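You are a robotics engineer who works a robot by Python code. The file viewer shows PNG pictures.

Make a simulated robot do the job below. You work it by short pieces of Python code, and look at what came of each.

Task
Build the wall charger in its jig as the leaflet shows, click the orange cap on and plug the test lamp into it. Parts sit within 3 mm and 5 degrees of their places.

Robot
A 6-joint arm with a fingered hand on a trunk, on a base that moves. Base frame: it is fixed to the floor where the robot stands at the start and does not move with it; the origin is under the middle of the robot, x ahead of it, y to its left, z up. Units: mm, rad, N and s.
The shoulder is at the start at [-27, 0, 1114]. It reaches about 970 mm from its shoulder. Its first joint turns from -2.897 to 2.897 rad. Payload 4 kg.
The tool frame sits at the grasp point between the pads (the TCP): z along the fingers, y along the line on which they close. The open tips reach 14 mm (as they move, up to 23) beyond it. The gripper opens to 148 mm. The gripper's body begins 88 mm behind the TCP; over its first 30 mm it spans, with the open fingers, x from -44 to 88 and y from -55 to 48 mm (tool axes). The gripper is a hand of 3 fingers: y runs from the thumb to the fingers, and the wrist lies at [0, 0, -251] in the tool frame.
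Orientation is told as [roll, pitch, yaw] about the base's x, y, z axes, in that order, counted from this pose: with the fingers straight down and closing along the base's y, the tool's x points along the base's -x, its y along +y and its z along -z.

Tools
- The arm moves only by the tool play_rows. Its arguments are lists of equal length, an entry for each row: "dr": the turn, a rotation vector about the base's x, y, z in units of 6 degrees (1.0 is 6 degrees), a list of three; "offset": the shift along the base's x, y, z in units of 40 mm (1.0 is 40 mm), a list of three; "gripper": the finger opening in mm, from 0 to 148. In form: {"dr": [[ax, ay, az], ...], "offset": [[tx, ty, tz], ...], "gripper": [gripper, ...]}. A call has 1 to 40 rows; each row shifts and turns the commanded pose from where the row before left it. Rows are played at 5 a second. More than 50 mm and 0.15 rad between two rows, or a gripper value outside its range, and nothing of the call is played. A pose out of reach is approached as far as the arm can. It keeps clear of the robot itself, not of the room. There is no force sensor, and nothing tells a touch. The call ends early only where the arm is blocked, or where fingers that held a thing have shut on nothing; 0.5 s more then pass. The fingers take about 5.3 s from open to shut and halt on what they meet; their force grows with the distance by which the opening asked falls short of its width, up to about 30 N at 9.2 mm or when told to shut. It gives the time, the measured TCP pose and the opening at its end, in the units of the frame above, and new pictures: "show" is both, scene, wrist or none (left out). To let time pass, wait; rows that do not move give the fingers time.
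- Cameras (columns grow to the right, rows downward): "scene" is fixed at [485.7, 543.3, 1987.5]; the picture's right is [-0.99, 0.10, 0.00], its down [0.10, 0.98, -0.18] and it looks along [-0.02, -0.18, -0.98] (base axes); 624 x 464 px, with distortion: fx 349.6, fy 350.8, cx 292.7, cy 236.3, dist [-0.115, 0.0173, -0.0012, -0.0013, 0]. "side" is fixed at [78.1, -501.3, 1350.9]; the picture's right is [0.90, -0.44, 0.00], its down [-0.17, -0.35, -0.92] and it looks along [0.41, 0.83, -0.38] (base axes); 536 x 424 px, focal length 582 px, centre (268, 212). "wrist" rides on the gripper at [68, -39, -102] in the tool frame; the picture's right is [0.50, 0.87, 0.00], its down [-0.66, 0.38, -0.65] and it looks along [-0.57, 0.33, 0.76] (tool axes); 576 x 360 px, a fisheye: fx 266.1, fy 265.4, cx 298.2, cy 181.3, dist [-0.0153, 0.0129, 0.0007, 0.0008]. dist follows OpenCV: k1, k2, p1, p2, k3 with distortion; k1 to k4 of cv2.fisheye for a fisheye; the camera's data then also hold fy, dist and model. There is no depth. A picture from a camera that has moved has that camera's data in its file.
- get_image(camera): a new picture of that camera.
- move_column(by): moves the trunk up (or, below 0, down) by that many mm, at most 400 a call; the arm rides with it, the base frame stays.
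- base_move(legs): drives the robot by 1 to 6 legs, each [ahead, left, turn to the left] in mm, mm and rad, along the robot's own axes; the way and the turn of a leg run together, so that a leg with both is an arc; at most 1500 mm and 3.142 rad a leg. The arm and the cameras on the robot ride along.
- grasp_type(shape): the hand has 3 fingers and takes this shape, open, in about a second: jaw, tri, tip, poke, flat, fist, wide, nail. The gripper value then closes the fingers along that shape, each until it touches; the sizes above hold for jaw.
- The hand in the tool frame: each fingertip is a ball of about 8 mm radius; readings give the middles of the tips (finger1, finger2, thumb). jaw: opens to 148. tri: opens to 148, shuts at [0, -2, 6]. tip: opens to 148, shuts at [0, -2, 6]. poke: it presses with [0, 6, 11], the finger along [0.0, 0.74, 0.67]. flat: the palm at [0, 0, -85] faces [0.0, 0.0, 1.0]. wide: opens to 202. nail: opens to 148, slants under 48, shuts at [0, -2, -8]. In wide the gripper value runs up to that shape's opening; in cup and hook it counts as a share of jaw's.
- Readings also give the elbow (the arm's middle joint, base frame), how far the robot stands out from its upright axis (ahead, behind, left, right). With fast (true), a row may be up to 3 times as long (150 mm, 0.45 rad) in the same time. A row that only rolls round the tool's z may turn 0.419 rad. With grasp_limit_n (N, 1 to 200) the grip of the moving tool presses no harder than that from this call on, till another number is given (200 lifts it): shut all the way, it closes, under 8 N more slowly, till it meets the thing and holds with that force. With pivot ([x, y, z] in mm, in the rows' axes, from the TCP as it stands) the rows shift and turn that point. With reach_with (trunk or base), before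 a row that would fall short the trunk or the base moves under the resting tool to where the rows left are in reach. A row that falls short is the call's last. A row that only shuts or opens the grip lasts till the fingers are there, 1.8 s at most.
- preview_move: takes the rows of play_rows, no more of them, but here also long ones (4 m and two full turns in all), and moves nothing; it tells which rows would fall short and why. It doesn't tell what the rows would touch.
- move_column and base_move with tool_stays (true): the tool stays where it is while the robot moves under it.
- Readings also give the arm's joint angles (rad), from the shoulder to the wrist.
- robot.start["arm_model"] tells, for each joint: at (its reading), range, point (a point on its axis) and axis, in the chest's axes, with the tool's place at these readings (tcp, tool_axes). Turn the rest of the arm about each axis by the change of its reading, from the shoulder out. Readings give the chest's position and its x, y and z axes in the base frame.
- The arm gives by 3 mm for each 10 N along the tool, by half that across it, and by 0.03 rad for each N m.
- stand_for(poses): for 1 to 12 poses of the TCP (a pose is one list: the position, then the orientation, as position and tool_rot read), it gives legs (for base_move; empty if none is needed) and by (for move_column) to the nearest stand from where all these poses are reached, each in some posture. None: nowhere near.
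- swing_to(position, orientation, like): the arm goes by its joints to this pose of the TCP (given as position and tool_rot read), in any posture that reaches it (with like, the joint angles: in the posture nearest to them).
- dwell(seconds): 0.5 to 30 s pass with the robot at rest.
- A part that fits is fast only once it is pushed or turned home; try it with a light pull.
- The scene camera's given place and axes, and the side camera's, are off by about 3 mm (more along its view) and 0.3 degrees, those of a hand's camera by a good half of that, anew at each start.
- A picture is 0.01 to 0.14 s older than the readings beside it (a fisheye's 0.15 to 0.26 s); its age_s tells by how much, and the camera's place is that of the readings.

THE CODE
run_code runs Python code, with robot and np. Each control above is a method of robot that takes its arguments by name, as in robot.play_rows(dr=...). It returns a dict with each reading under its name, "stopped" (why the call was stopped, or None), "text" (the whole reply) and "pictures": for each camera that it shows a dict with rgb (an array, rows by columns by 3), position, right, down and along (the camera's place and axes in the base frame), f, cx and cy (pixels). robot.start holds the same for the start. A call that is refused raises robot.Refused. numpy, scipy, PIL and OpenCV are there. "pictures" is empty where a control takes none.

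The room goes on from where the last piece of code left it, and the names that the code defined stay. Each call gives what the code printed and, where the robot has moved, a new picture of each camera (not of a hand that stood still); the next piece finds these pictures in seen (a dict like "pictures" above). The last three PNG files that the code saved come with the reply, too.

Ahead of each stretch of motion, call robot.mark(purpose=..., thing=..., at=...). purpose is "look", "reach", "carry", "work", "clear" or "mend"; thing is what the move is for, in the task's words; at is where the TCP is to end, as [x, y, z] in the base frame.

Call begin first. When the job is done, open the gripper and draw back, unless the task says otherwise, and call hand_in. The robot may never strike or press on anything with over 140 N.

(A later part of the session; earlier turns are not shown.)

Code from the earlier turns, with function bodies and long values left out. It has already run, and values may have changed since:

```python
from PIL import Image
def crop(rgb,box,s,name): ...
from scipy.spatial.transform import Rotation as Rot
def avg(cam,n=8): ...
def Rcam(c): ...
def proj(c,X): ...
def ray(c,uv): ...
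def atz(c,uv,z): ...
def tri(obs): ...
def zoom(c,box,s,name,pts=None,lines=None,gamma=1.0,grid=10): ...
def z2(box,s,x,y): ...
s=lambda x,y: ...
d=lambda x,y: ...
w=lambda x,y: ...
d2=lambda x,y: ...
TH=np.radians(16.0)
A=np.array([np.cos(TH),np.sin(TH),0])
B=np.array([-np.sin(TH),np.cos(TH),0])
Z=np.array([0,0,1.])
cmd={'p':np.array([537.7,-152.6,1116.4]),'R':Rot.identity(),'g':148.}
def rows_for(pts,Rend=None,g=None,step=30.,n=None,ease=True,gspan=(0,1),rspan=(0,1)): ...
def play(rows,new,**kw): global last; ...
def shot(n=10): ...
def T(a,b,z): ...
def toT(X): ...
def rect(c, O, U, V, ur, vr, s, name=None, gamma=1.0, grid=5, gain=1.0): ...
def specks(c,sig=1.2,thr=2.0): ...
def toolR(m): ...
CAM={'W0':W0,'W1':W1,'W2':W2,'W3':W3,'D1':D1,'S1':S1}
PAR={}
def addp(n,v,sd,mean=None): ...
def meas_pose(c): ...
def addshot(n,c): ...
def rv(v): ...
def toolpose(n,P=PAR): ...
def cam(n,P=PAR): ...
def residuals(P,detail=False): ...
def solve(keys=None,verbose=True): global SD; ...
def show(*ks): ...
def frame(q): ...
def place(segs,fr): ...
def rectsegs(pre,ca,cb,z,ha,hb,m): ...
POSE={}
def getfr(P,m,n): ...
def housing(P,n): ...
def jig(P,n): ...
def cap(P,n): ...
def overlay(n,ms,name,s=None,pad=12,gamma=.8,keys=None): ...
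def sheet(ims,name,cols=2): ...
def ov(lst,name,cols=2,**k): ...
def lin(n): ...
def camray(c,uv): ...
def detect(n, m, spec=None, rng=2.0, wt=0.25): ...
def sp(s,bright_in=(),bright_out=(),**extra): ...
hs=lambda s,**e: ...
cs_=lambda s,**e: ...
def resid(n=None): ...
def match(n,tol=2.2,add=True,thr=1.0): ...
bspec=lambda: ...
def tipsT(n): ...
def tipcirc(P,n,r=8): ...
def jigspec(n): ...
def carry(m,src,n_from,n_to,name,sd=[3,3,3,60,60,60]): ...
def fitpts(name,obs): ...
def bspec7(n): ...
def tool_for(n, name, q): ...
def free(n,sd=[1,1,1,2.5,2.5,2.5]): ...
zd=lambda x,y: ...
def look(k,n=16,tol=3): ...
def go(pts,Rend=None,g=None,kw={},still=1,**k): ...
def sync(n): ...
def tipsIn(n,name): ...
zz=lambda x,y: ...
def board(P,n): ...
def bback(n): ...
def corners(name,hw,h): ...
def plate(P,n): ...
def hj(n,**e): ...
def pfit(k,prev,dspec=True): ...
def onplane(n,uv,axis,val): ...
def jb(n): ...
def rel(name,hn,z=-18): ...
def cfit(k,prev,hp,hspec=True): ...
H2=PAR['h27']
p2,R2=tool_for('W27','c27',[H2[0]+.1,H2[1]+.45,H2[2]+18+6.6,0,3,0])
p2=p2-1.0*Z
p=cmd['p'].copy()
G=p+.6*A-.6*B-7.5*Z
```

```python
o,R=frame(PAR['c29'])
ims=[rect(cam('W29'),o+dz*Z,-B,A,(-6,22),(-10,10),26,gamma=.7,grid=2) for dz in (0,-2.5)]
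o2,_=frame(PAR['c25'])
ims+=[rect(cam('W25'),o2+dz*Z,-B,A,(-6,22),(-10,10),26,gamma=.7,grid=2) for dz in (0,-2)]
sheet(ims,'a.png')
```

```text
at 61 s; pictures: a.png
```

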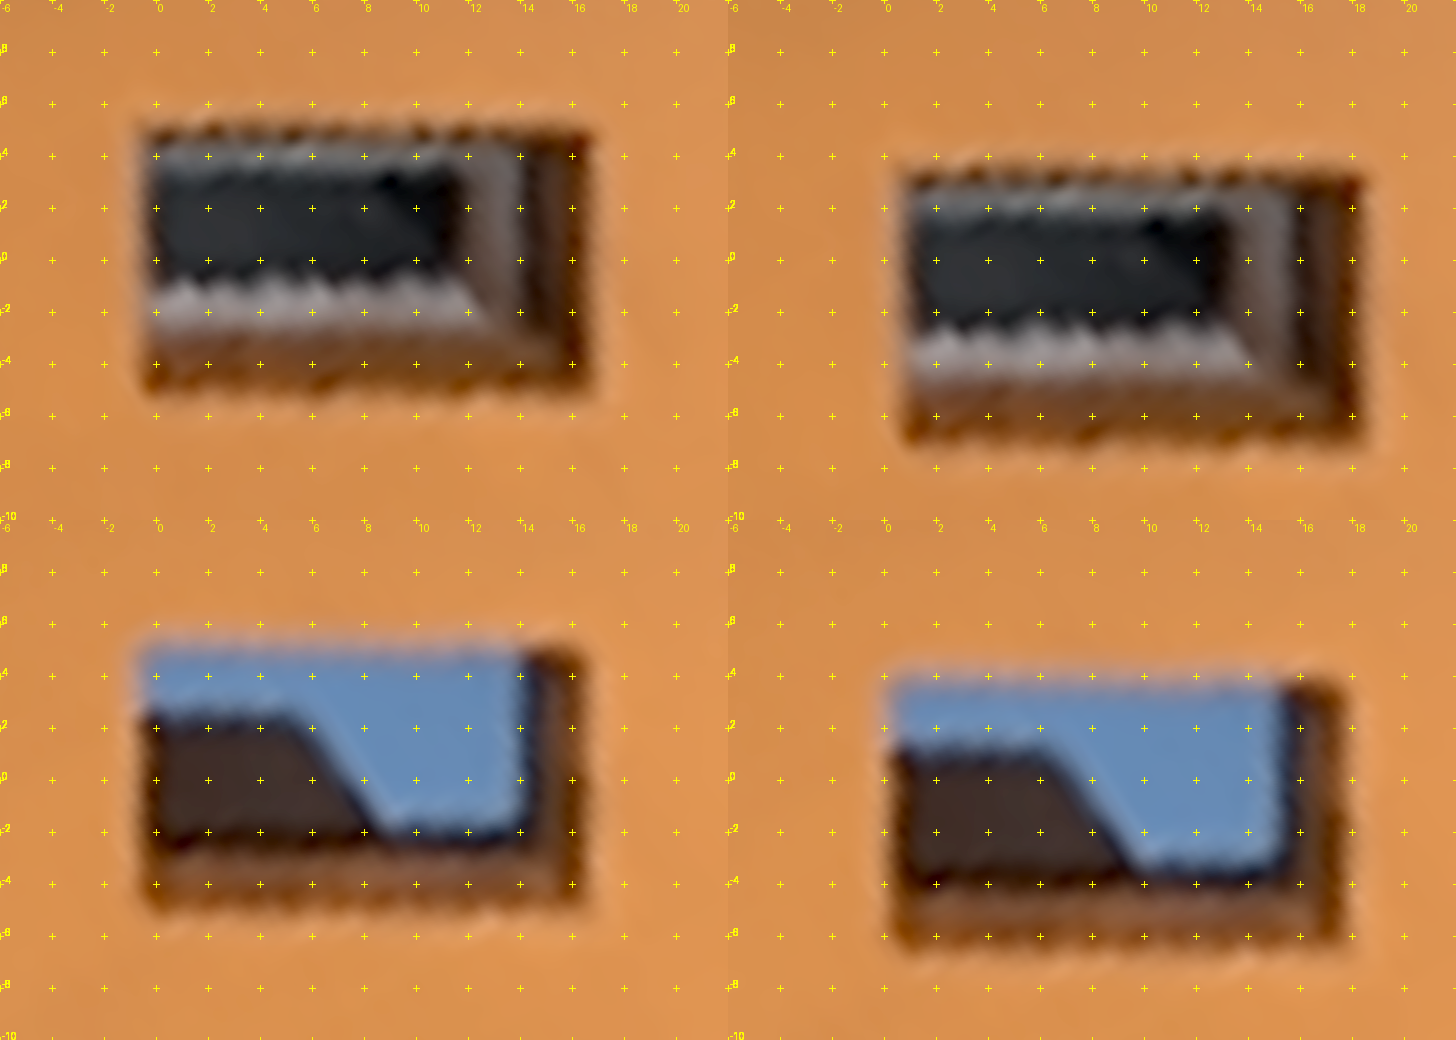

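```python
go([cmd['p']-6*Z],n=5,kw=dict(grasp_limit_n=20))
look(30); cfit(30,29,'h29',False)
```

```text
t 62.1 stopped None cmd [496.18 251.95 881.12] meas-cmd [0.62 1.45 8.68] rot [0.015, -0.009, -2.859] cmdrot [0.007, -0.009, -2.858] gap 44.9 tips [[21.4, 12.0, 3.1], [-22.4, 11.6, 2.9], [0.4, -25.4, 3.8]]
W30 matched 4
W30 tool [ -1.31   4.73 888.2 ] cmd [ -2.1    4.72 881.12] [ 0.06 -1.33 -0.76 -0.46  0.72 -1.28]
[ -0.61  -1.57 894.51   5.26 -13.98  10.43]
c30 [ -0.98  -1.84 896.44  -0.2  -13.27  11.73] +- [0.22 0.12 0.31 4.25 6.66 5.39]
h30 [ -1.34  -1.78 876.73   3.31  -2.33   3.53] +- [ 0.5  0.5  0.1 10.   3.   3. ]
rel [ 0.14 -0.3   1.71] [-10.92   8.22  -3.52]
[[ 21.08  -5.24 -11.2 ]
 [-22.73  -5.03 -11.11]
 [ -0.08  32.07 -12.  ]]
at 62 s; pictures: scene, wrist, side, a.png, b.png
```

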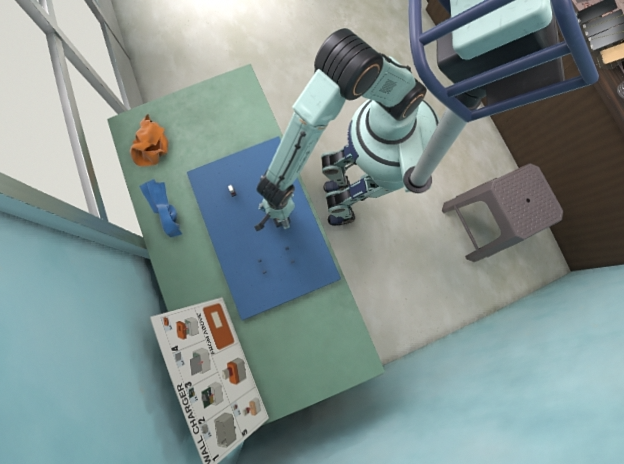

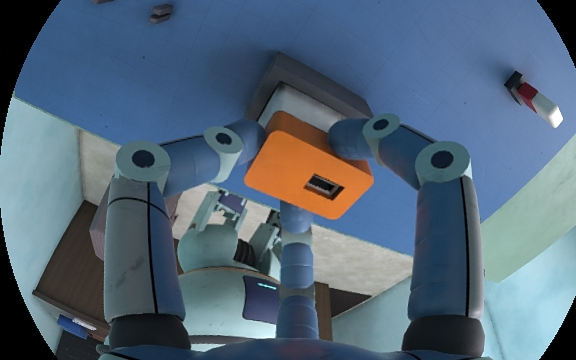

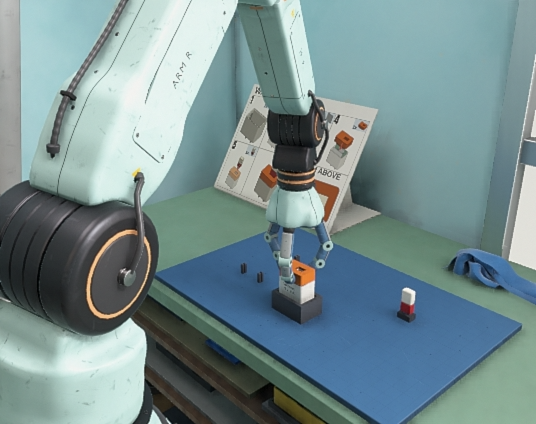

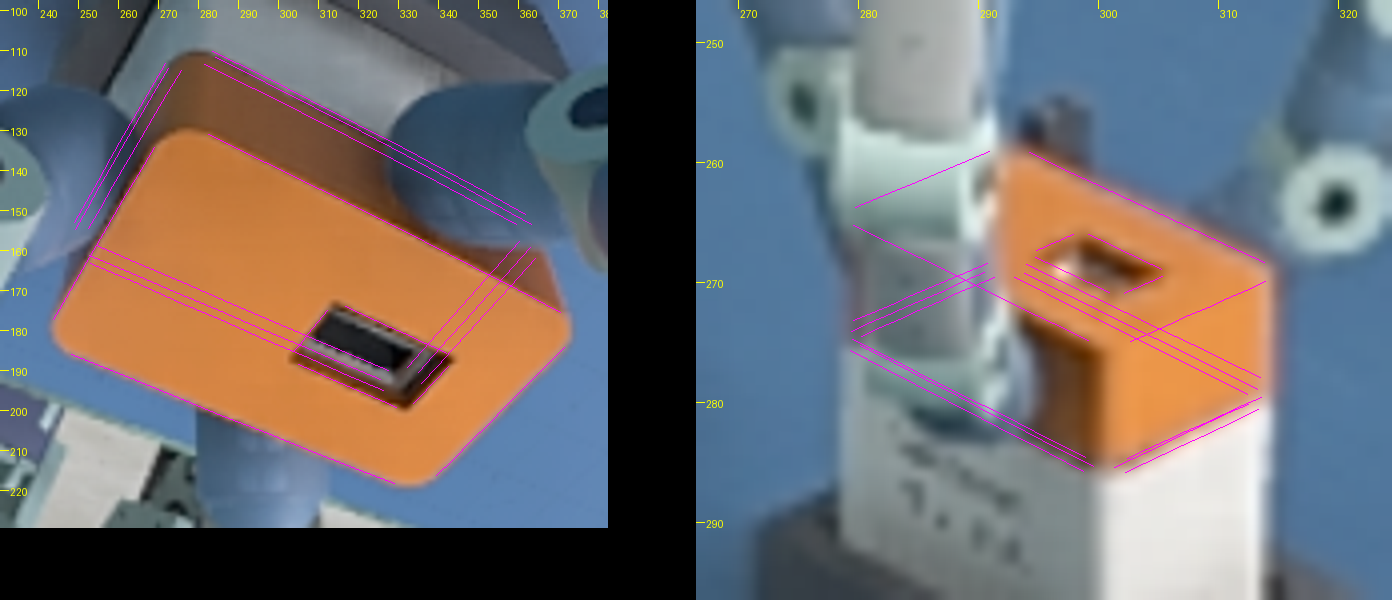

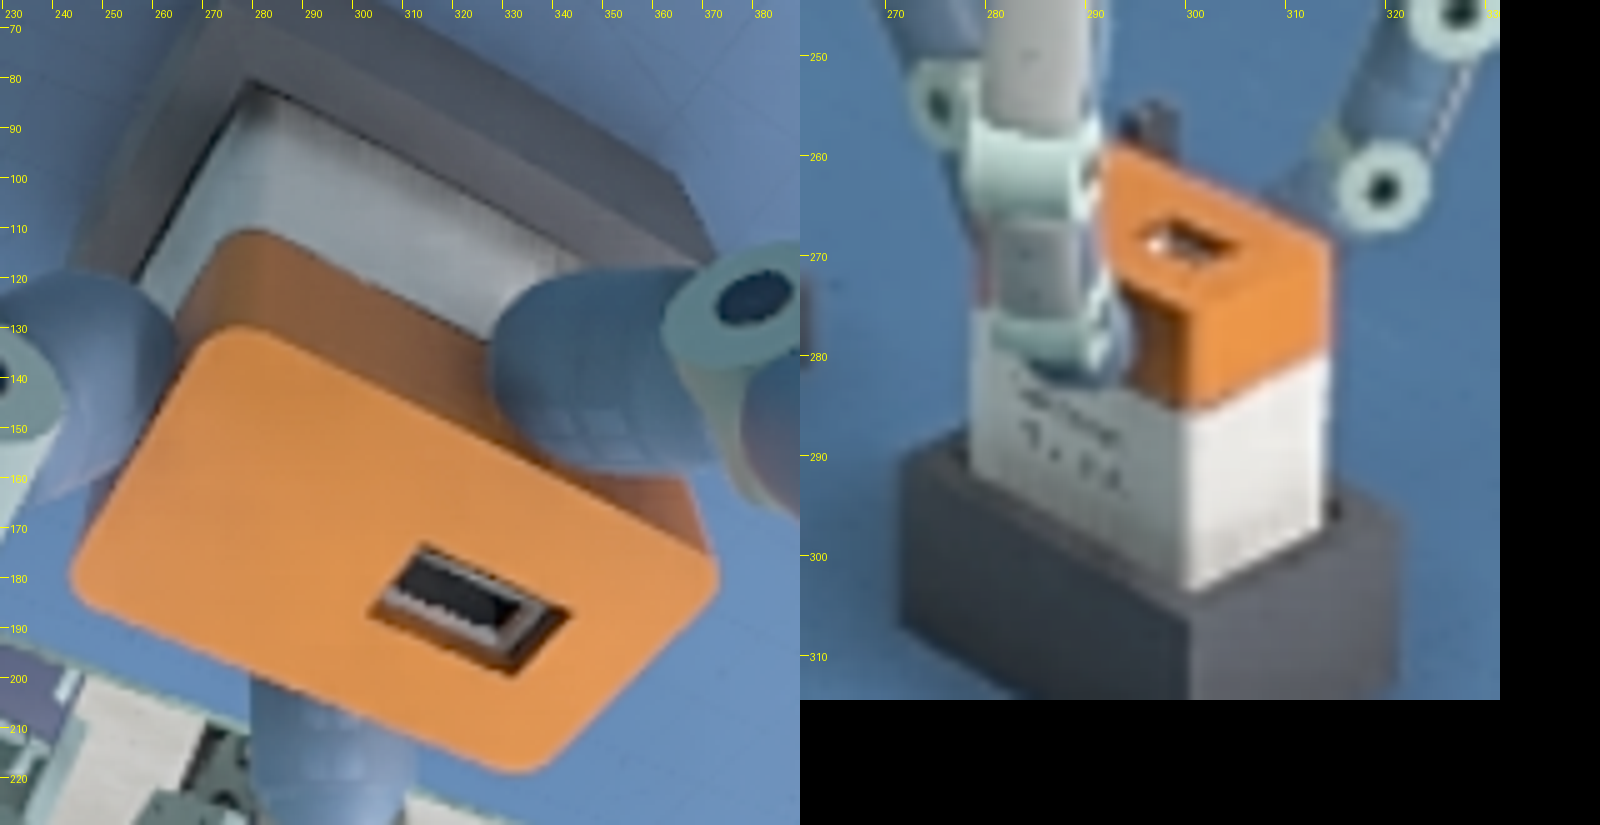

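```python
go([cmd['p']-6.5*Z],n=5,kw=dict(grasp_limit_n=30))
look(31); cfit(31,30,'h30',False)
```

```text
t 63.4 stopped None cmd [496.18 251.95 874.62] meas-cmd [ 0.12  1.25 11.38] rot [0.013, -0.003, -2.856] cmdrot [0.007, -0.009, -2.858] gap 43.7 tips [[20.6, 9.4, 2.3], [-21.5, 9.4, 3.4], [-0.6, -20.8, 2.6]]
W31 matched 5
W31 tool [ -1.44   6.06 884.46] cmd [ -2.1    4.72 874.62] [ 0.01 -0.18  0.09  1.55 -0.65 -1.91]
[ -1.09  -0.37 892.63   0.28 -10.09   4.6 ]
c31 [ -2.45   0.76 893.97  -2.95 -42.08  36.52] +- [ 0.24  0.15  0.34  8.19 11.94  6.45]
h31 [ -1.34  -1.78 876.73   3.31  -2.33   3.53] +- [ 0.5  0.5  0.1 10.   3.   3. ]
rel [-1.76  1.8  -0.74] [-39.69  33.07  -6.29]
[[ 22.01  -3.33 -11.16]
 [-20.03  -3.58 -13.72]
 [  0.59  26.72 -11.27]]
at 63 s; pictures: scene, wrist, side, a.png, b.png
```

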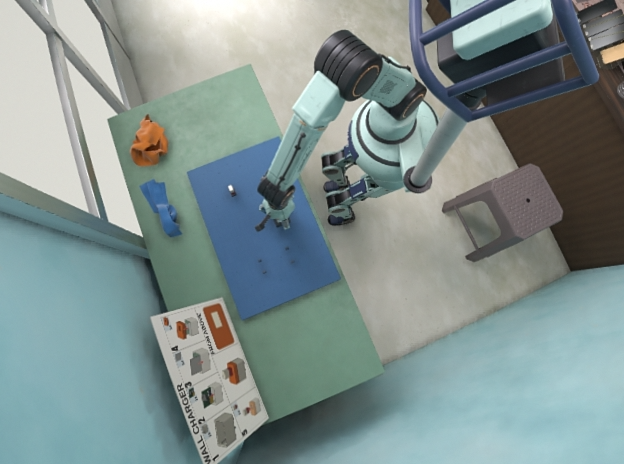

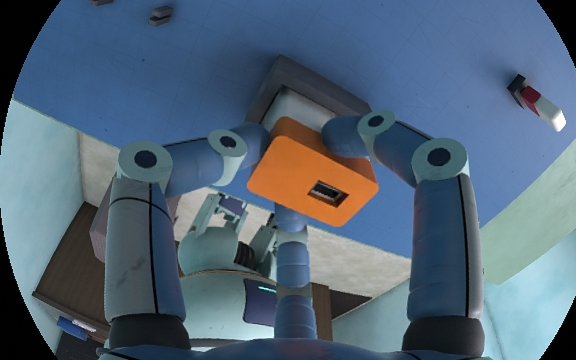

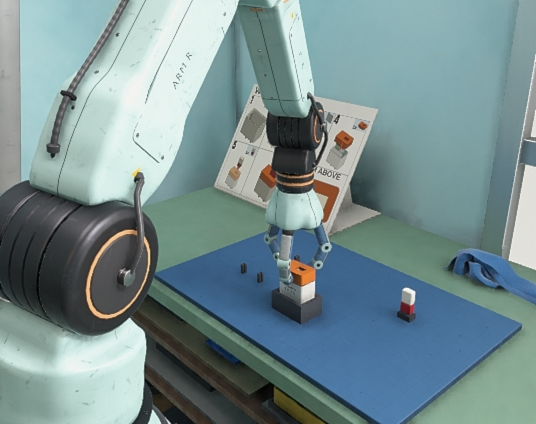

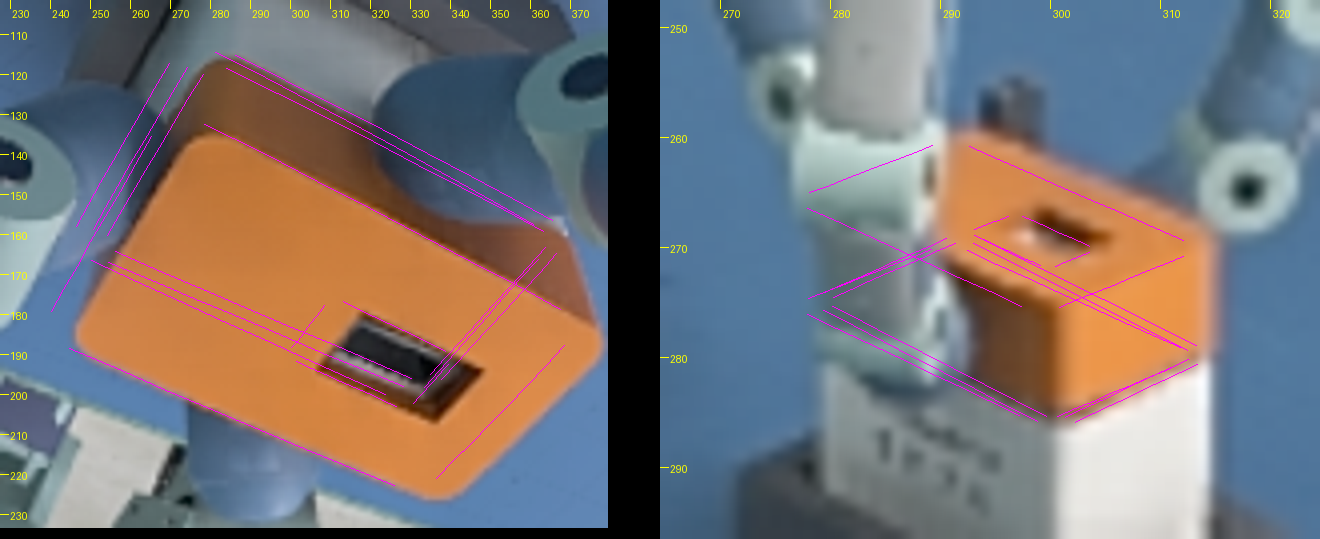

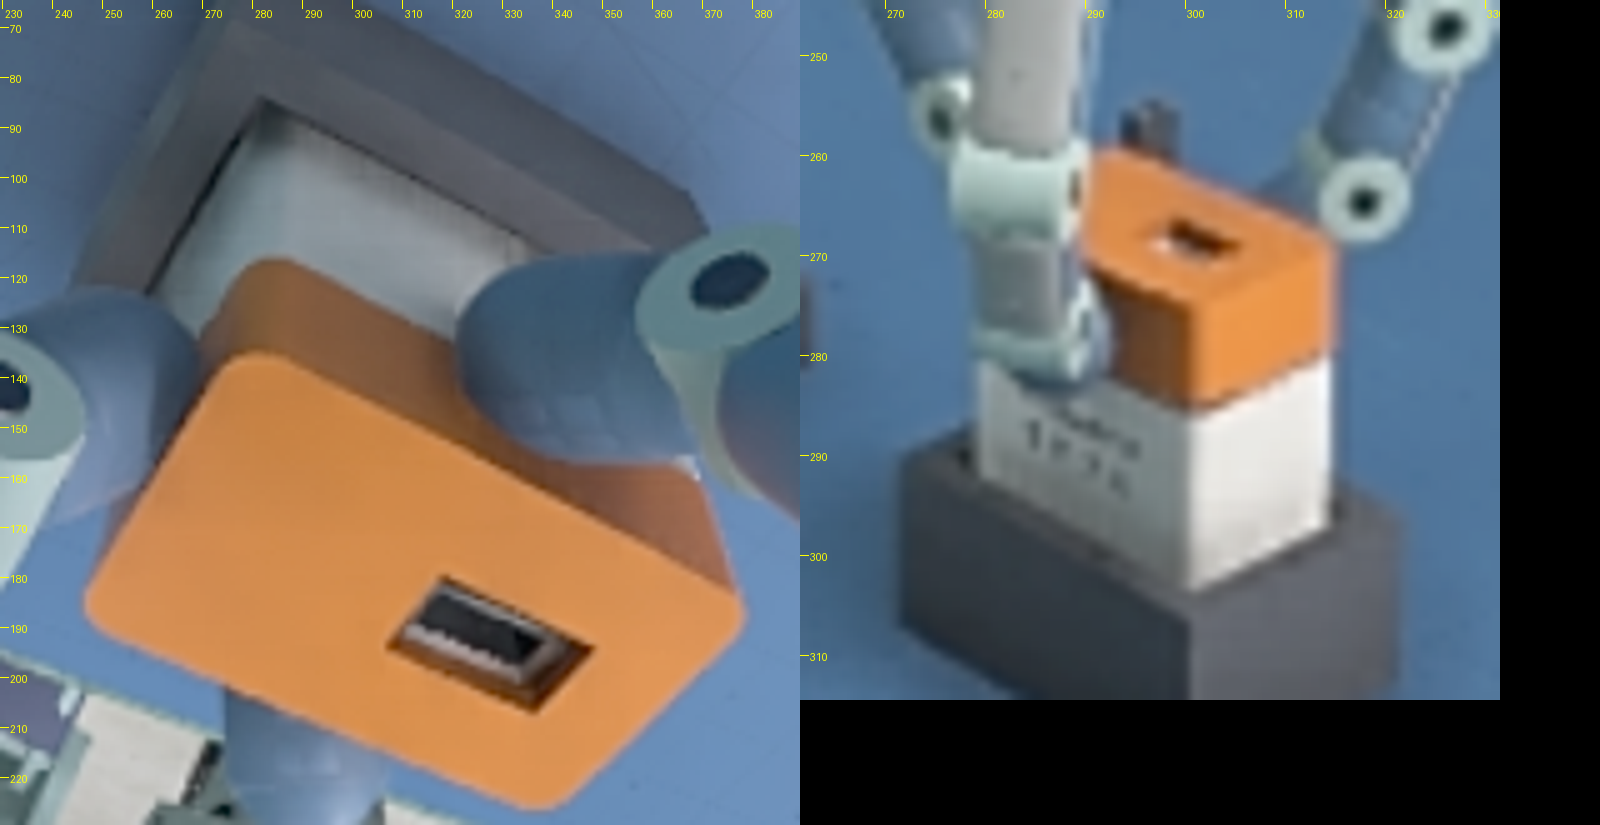

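```python
OR=[1,0,-1]
def capfit(k,init,keys='tF tB tL tR hF hR',**e):
    w='W%d'%k; nm='c%d'%k; addp(nm,init,[2,2,2,40,50,50]); POSE['cap',w]=nm; POSE['cap','D%d'%k]=nm
    o=dict(tF=dict(ch=OR),tR=dict(ch=OR)); o.update(e)
    for rr in (3,2,1.3): detect(w,'cap',cs_(keys,**o),rng=rr); solve([nm],False)
    show(nm); o_,R=frame(PAR[nm]); print('gaps FL FR BL BR',np.array([(o_+R@[a,b,-18])[2]-876.73 for a in(-17,17) for b in (27,-27)]))
capfit(31,PAR['c30']); resid('W31'); print(tipsIn('W31','c31'))
ov([('W31',['cap','hous']),('D31',['cap','hous'])],'a.png',gamma=.8)
ims=[]
for k in (29,30,31): zoom(CAM['D%d'%k],(280,252,320,300),13,'/tmp/2.bmp',gamma=.9); ims.append(Image.open('/tmp/2.bmp').copy())
sheet(ims,'b.png',3)
```

```text
c31 [ -0.99  -2.21 896.2    0.62 -44.76   6.77] +- [0.21 0.12 0.3  4.26 6.73 5.35]
gaps FL FR BL BR [0.39 2.81 0.16 2.58]
('sp', 'W31') [ 0.19 -0.06  0.2  -0.22 -0.09 -0.05 -0.05  0.14 -0.03  0.01]
('W31', 'jig', 'tL') [ 0.08 -0.03 -0.14  0.15]
('W31', 'jig', 'tB') [ 0.2 -0.  -0.1 -0.2]
('W31', 'jig', 'bB') [ 0.2   0.09  0.09 -0.01 -0.01]
('W31', 'cap', 'tF') [0.02 0.03 0.04 0.04 0.05]
('W31', 'cap', 'tB') [ 0.    0.11 -0.09  0.12 -0.07]
('W31', 'cap', 'tL') [-0.01 -0.   -0.    0.  ]
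('W31', 'cap', 'tR') [ 0.01  0.02 -0.07 -0.06]
('W31', 'cap', 'hF') [-0.08 -0.18]
('W31', 'cap', 'hR') [0.12]
[[ 20.22  -0.28 -13.93]
 [-21.88  -0.41 -15.24]
 [ -1.11  29.82 -13.32]]
at 63 s; pictures: a.png, b.png
```

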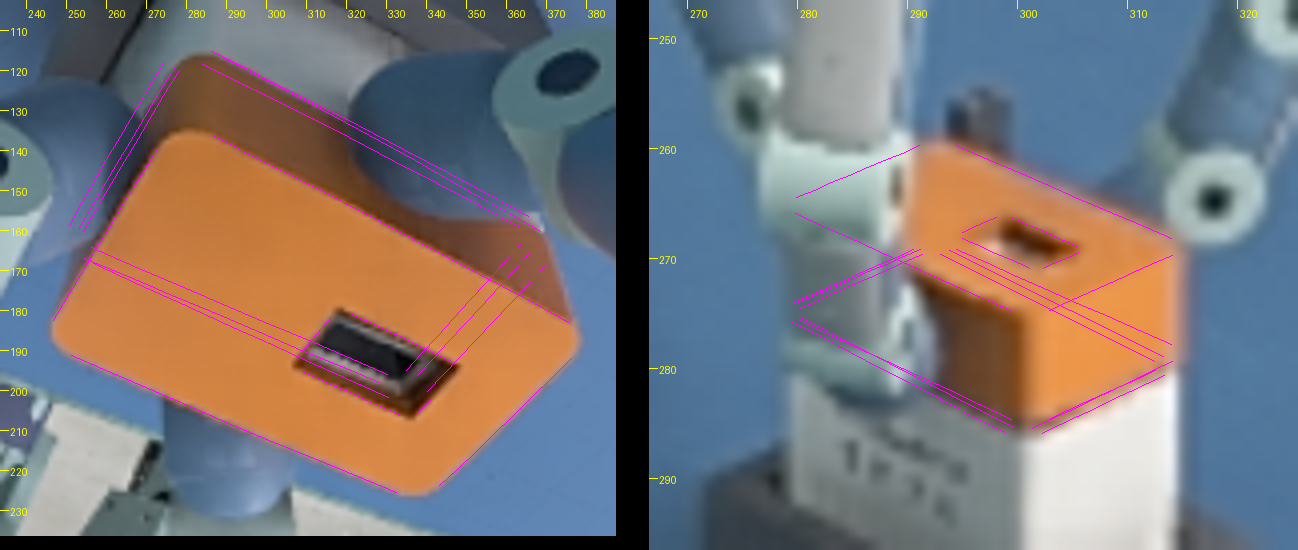

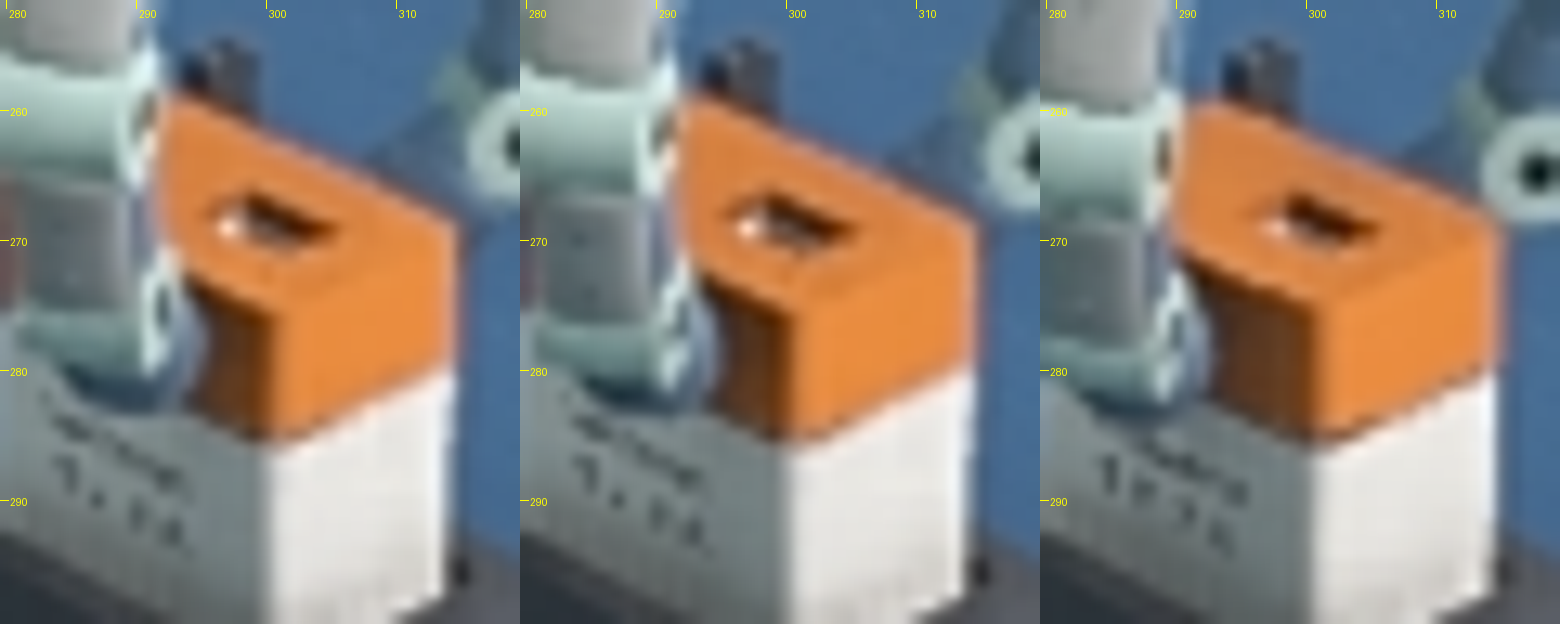

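```python
robot.mark(purpose="clear",thing="orange cap",at=T(-1,2,916).tolist())
go([cmd['p']+9*Z],n=2,still=0,kw=dict(grasp_limit_n=10))
go([cmd['p']+1*Z],g=54,n=1,still=2)
G=T(-1.6,-3.8,915)
robot.mark(purpose="reach",thing="orange cap",at=(G-7*Z).tolist())
p=cmd['p'].copy()
go([np.r_[p[:2],912]],n=3,still=0,ease=False)
go([G+3*Z,G],g=0,n=8,still=3,gspan=(0,.8))
look(32); jb('W32'); print(toT(toolpose('W32')[0]))
capfit(32,PAR['c31'],'tB tL',tB=dict(t=(.55,1)),tL=dict(t=(.7,1))); print(tipsIn('W32','c32'))
ov([('W32',['cap','tips']),('D32',['cap','tips'])],'a.png',gamma=.8)
```

```text
t 64.3 stopped None cmd [496.18 251.95 883.62] meas-cmd [1.22 1.45 3.18] rot [0.012, -0.007, -2.858] cmdrot [0.007, -0.009, -2.858] gap 42.5 tips [[21.0, 8.6, 3.5], [-23.6, 8.8, 4.1], [0.1, -24.0, 3.4]]
t 65.4 stopped None cmd [496.18 251.95 884.62] meas-cmd [ 1.12  0.15 -0.12] rot [0.014, -0.009, -2.857] cmdrot [0.007, -0.009, -2.858] gap 53.4 tips [[28.8, 15.4, 5.1], [-28.6, 15.4, 4.9], [-0.1, -33.0, 5.1]]
t 66.4 stopped None cmd [496.18 251.95 912.  ] meas-cmd [ 1.02 -0.25  0.9 ] rot [0.014, -0.009, -2.857] cmdrot [0.007, -0.009, -2.858] gap 54.4 tips [[31.3, 16.7, 6.5], [-31.2, 16.8, 5.8], [0.3, -34.9, 6.9]]
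t 69.2 stopped None cmd [499.01 243.91 915.  ] meas-cmd [ 0.39 -0.21  1.3 ] rot [0.014, -0.009, -2.857] cmdrot [0.007, -0.009, -2.858] gap 0.0 tips [[6.2, 4.1, 6.6], [-6.8, 3.8, 7.3], [0.6, -6.9, 6.6]]
W32 matched 4
W32 tool [ -1.49  -3.35 915.52] cmd [ -1.6  -3.8 915. ] [-0.18 -0.63 -0.06  0.22  1.03 -2.18]
[ -1.61  -3.74 915.57]
c32 [  0.23  -3.48 895.82  18.7  -28.84  11.95] +- [ 0.83  0.34  1.85 20.71 44.78 49.38]
gaps FL FR BL BR [0.53 2.09 0.12 1.67]
[[ 4.08 -4.87 13.06]
 [-8.91 -4.38 12.33]
 [-1.36  6.2  13.23]]
at 69 s; pictures: scene, wrist, side, a.png
```

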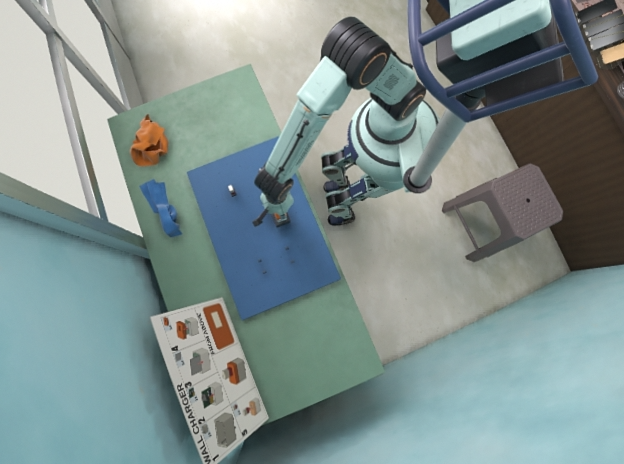

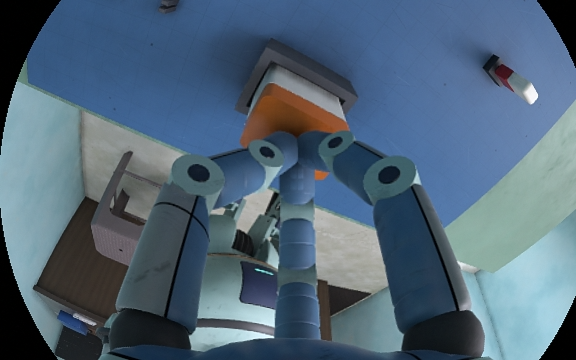

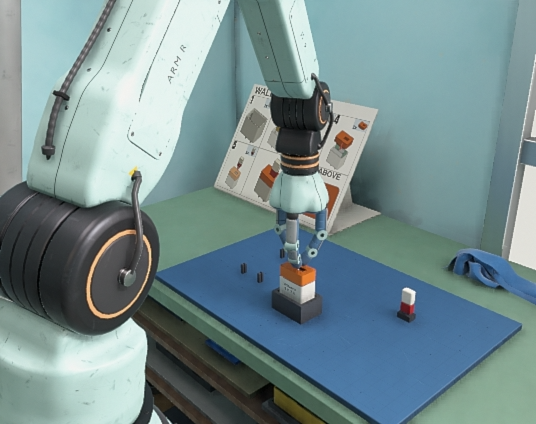

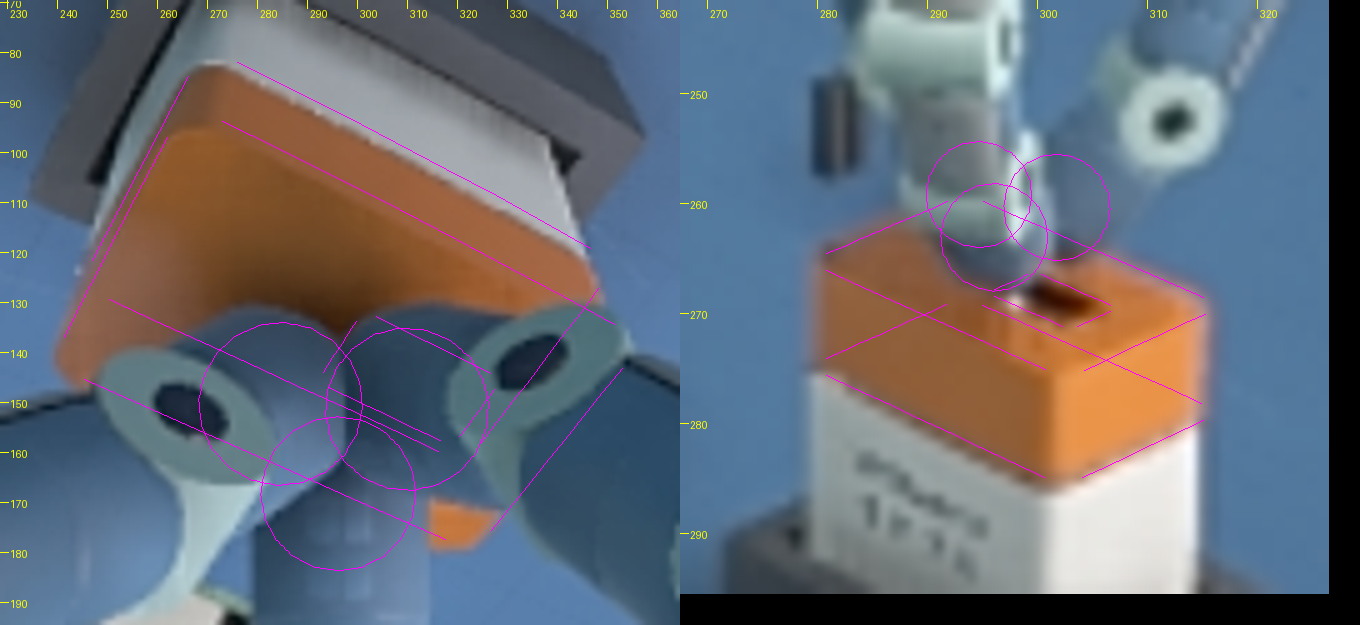

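```python
def capfit2(k,init):
    w='W%d'%k; d_='D%d'%k; nm='c%d'%k; addp(nm,init,[1,1,2,15,50,50]); POSE['cap',w]=nm; POSE['cap',d_]=nm
    for rr in (2.5,1.5):
        detect(w,'cap',dict(bB=dict(ch=OR,pol=-A,t=(.15,1)),bL=dict(ch=OR,pol=-B,t=(.3,1))),rng=rr)
        detect(d_,'cap',dict(tL=dict(ch=[1,0,0],pol=-B,t=(0,.4),wt=.4),tB=dict(ch=[1,0,0],pol=-A,t=(0,.3),wt=.4),bR=dict(pol=-Z),tR=dict(pol=-Z,wt=.5),bF=dict(pol=-Z)),rng=rr)
        solve([nm],False)
    show(nm); o_,R=frame(PAR[nm]); print('gaps FL FR BL BR',np.array([(o_+R@[a,b,-18])[2]-876.73 for a in(-17,17) for b in (27,-27)])); resid(d_)
capfit2(32,PAR['c31'])
sync('W32'); G=T(-1.2,-3.6,891.5)
robot.mark(purpose="work",thing="orange cap",at=T(-1.2,-3.6,906).tolist())
go([T(-1.2,-3.6,911),G],Rot.from_euler('z',TH-np.pi),n=8,rspan=(0,.25),still=2,kw=dict(grasp_limit_n=20))
look(33); jb('W33'); print(toT(toolpose('W33')[0]))
capfit2(33,[-1,-2.2,895.3,2,-10,0]); print(tipsIn('W33','c33'))
ov([('W33',['cap','tips']),('D33',['cap','tips'])],'a.png',gamma=.8)
ims=[]
for k in (32,33): zoom(CAM['D%d'%k],(272,250,322,300),13,'/tmp/2.bmp',gamma=.9); ims.append(Image.open('/tmp/2.bmp').copy())
sheet(ims,'b.png',2)
```

```text
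c32 [ -1.6   -2.81 895.12   9.76 -38.08 -29.66] +- [ 0.34  0.25  0.36  7.31 16.61 35.7 ]
gaps FL FR BL BR [-1.13  0.94 -0.12  1.94]
('D32', 'cap', 'tL') [0.05]
('D32', 'cap', 'tB') [0.34]
('D32', 'cap', 'bR') [0.32]
('D32', 'cap', 'tR') [-0.23]
('D32', 'cap', 'bF') [-0.08]
t 71.3 stopped None cmd [499.34 244.21 891.5 ] meas-cmd [ 0.06  0.09 19.1 ] rot [-0.004, 0.005, -2.86] cmdrot [0.0, 0.0, -2.862] gap 0.0 tips [[4.1, 4.1, 5.6], [-5.8, 4.1, 5.1], [-0.4, -5.2, 5.2]]
W33 matched 5
W33 tool [ -0.33  -3.36 909.21] cmd [ -1.2  -3.6 891.5] [ 0.39 -0.41 -0.74  0.91  0.91 -1.58]
[ -0.41  -3.39 909.21]
c33 [ -1.36  -2.76 895.52   0.37  -8.38 -24.42] +- [ 0.35  0.25  0.37  7.73 17.73 35.57]
gaps FL FR BL BR [0.16 0.61 0.99 1.44]
('D33', 'cap', 'tL') [-0.63]
('D33', 'cap', 'tB') [0.23]
('D33', 'cap', 'bR') [0.32]
('D33', 'cap', 'tR') [-0.33]
('D33', 'cap', 'bF') [-0.28]
[[ 5.28 -4.76  7.91]
 [-4.61 -4.78  8.6 ]
 [ 0.78  4.53  8.54]]
at 71 s; pictures: scene, wrist, side, a.png, b.png
```

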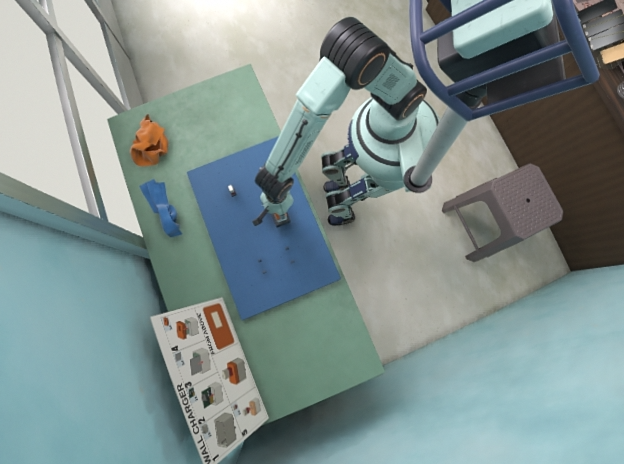

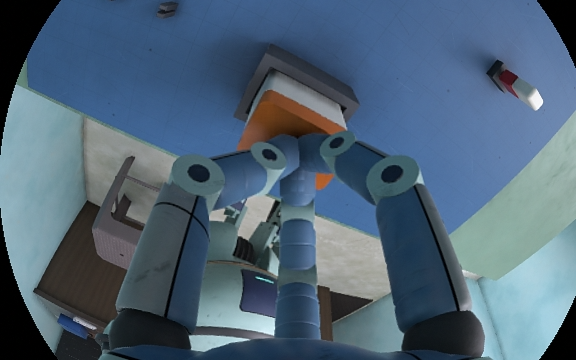

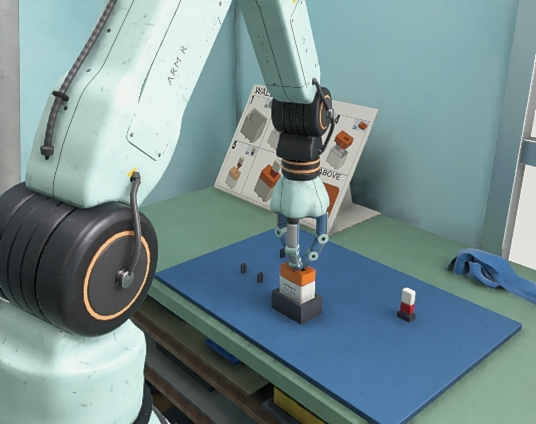

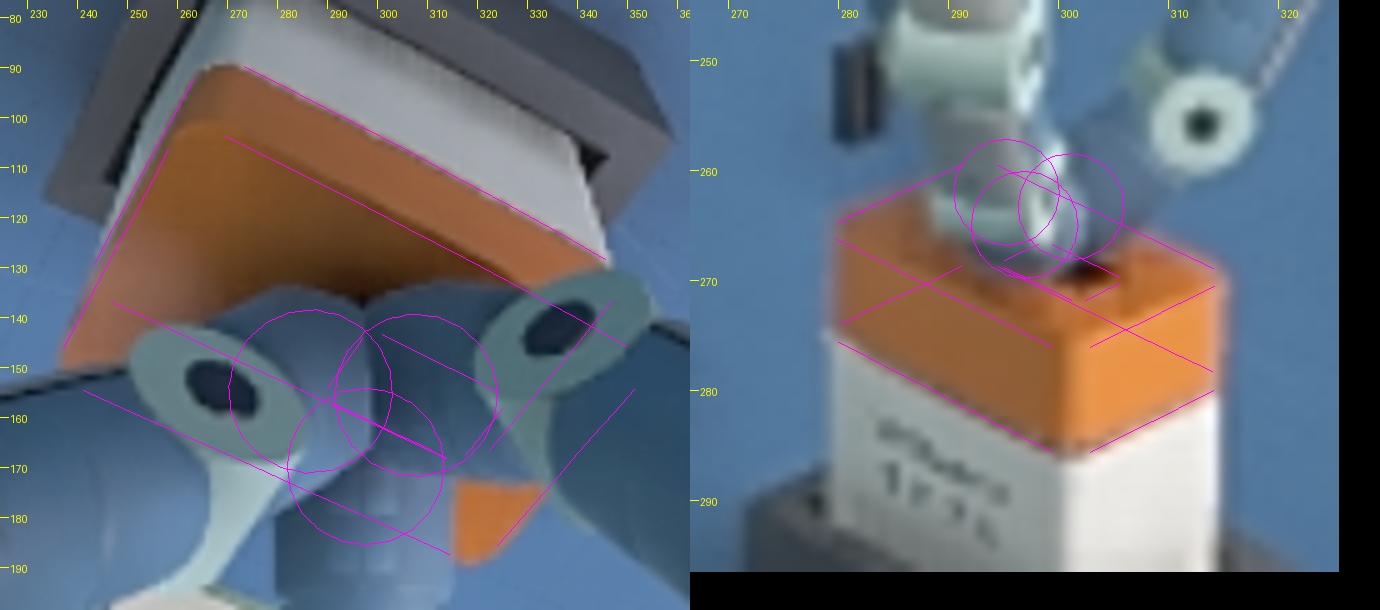

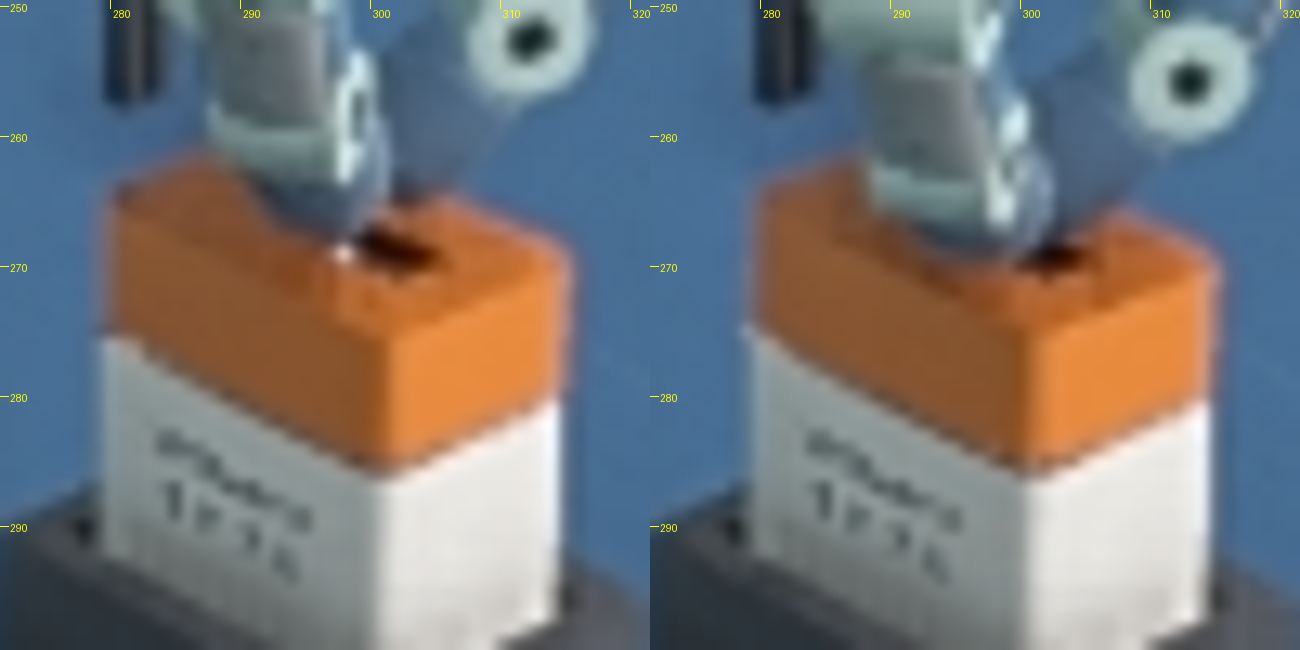

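```python
G=T(-1.3,-2.3+5.6,891.0)
robot.mark(purpose="mend",thing="orange cap",at=G.tolist())
go([T(-1.2,-3.6,913)],n=3,still=0,kw=dict(grasp_limit_n=10))
go([G+24*Z],g=56,n=8,still=1,gspan=(0,.5))
go([G],n=4)
look(34); jb('W34'); print(toT(toolpose('W34')[0]))
capfit(34,[-1,-2.3,896.3,0,-10,5]); print(tipsIn('W34','c34'))
def holeview(ks,name='b.png'):
    sheet([rect(cam('W%d'%k),frame(PAR['c%d'%k])[0],-frame(PAR['c%d'%k])[1][:,1],frame(PAR['c%d'%k])[1][:,0],(-4,20),(-8,8),28,gamma=.7,grid=2) for k in ks],name)
holeview([29,30,31,34])
ov([('W34',['cap','tips']),('D34',['cap','tips'])],'a.png',gamma=.8)
```

```text
t 72.4 stopped None cmd [499.34 244.21 913.  ] meas-cmd [1.66 0.99 0.5 ] rot [0.0, -0.001, -2.859] cmdrot [0.0, 0.0, -2.862] gap 0.0 tips [[5.9, 4.0, 6.7], [-6.0, 4.1, 7.6], [0.3, -6.0, 6.5]]
t 75.3 stopped None cmd [497.34 250.81 915.  ] meas-cmd [ 0.66 -0.01 -0.1 ] rot [0.0, -0.001, -2.859] cmdrot [0.0, 0.0, -2.862] gap 56.4 tips [[31.1, 17.7, 6.1], [-30.9, 18.8, 5.9], [-0.1, -35.8, 6.3]]
t 76.5 stopped None cmd [497.34 250.81 891.  ] meas-cmd [ 1.96  0.39 -0.1 ] rot [0.001, -0.001, -2.859] cmdrot [0.0, 0.0, -2.862] gap 56.4 tips [[31.1, 17.7, 6.1], [-30.9, 18.8, 5.9], [-0.1, -35.8, 6.3]]
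W34 matched 5
W34 tool [ -0.45   3.44 891.71] cmd [ -1.3   3.3 891. ] [-1.04 -0.15  1.29  0.68  2.54 -1.56]
[ -0.59   3.49 891.7 ]
c34 [ -0.84  -2.93 896.52   1.56   2.32   6.25] +- [0.22 0.12 0.33 4.43 7.16 5.66]
gaps FL FR BL BR [1.96 1.84 1.75 1.62]
[[ 31.43 -11.28 -10.76]
 [-30.57 -12.43 -10.8 ]
 [  0.19  42.19 -11.24]]
at 77 s; pictures: scene, wrist, side, b.png, a.png
```

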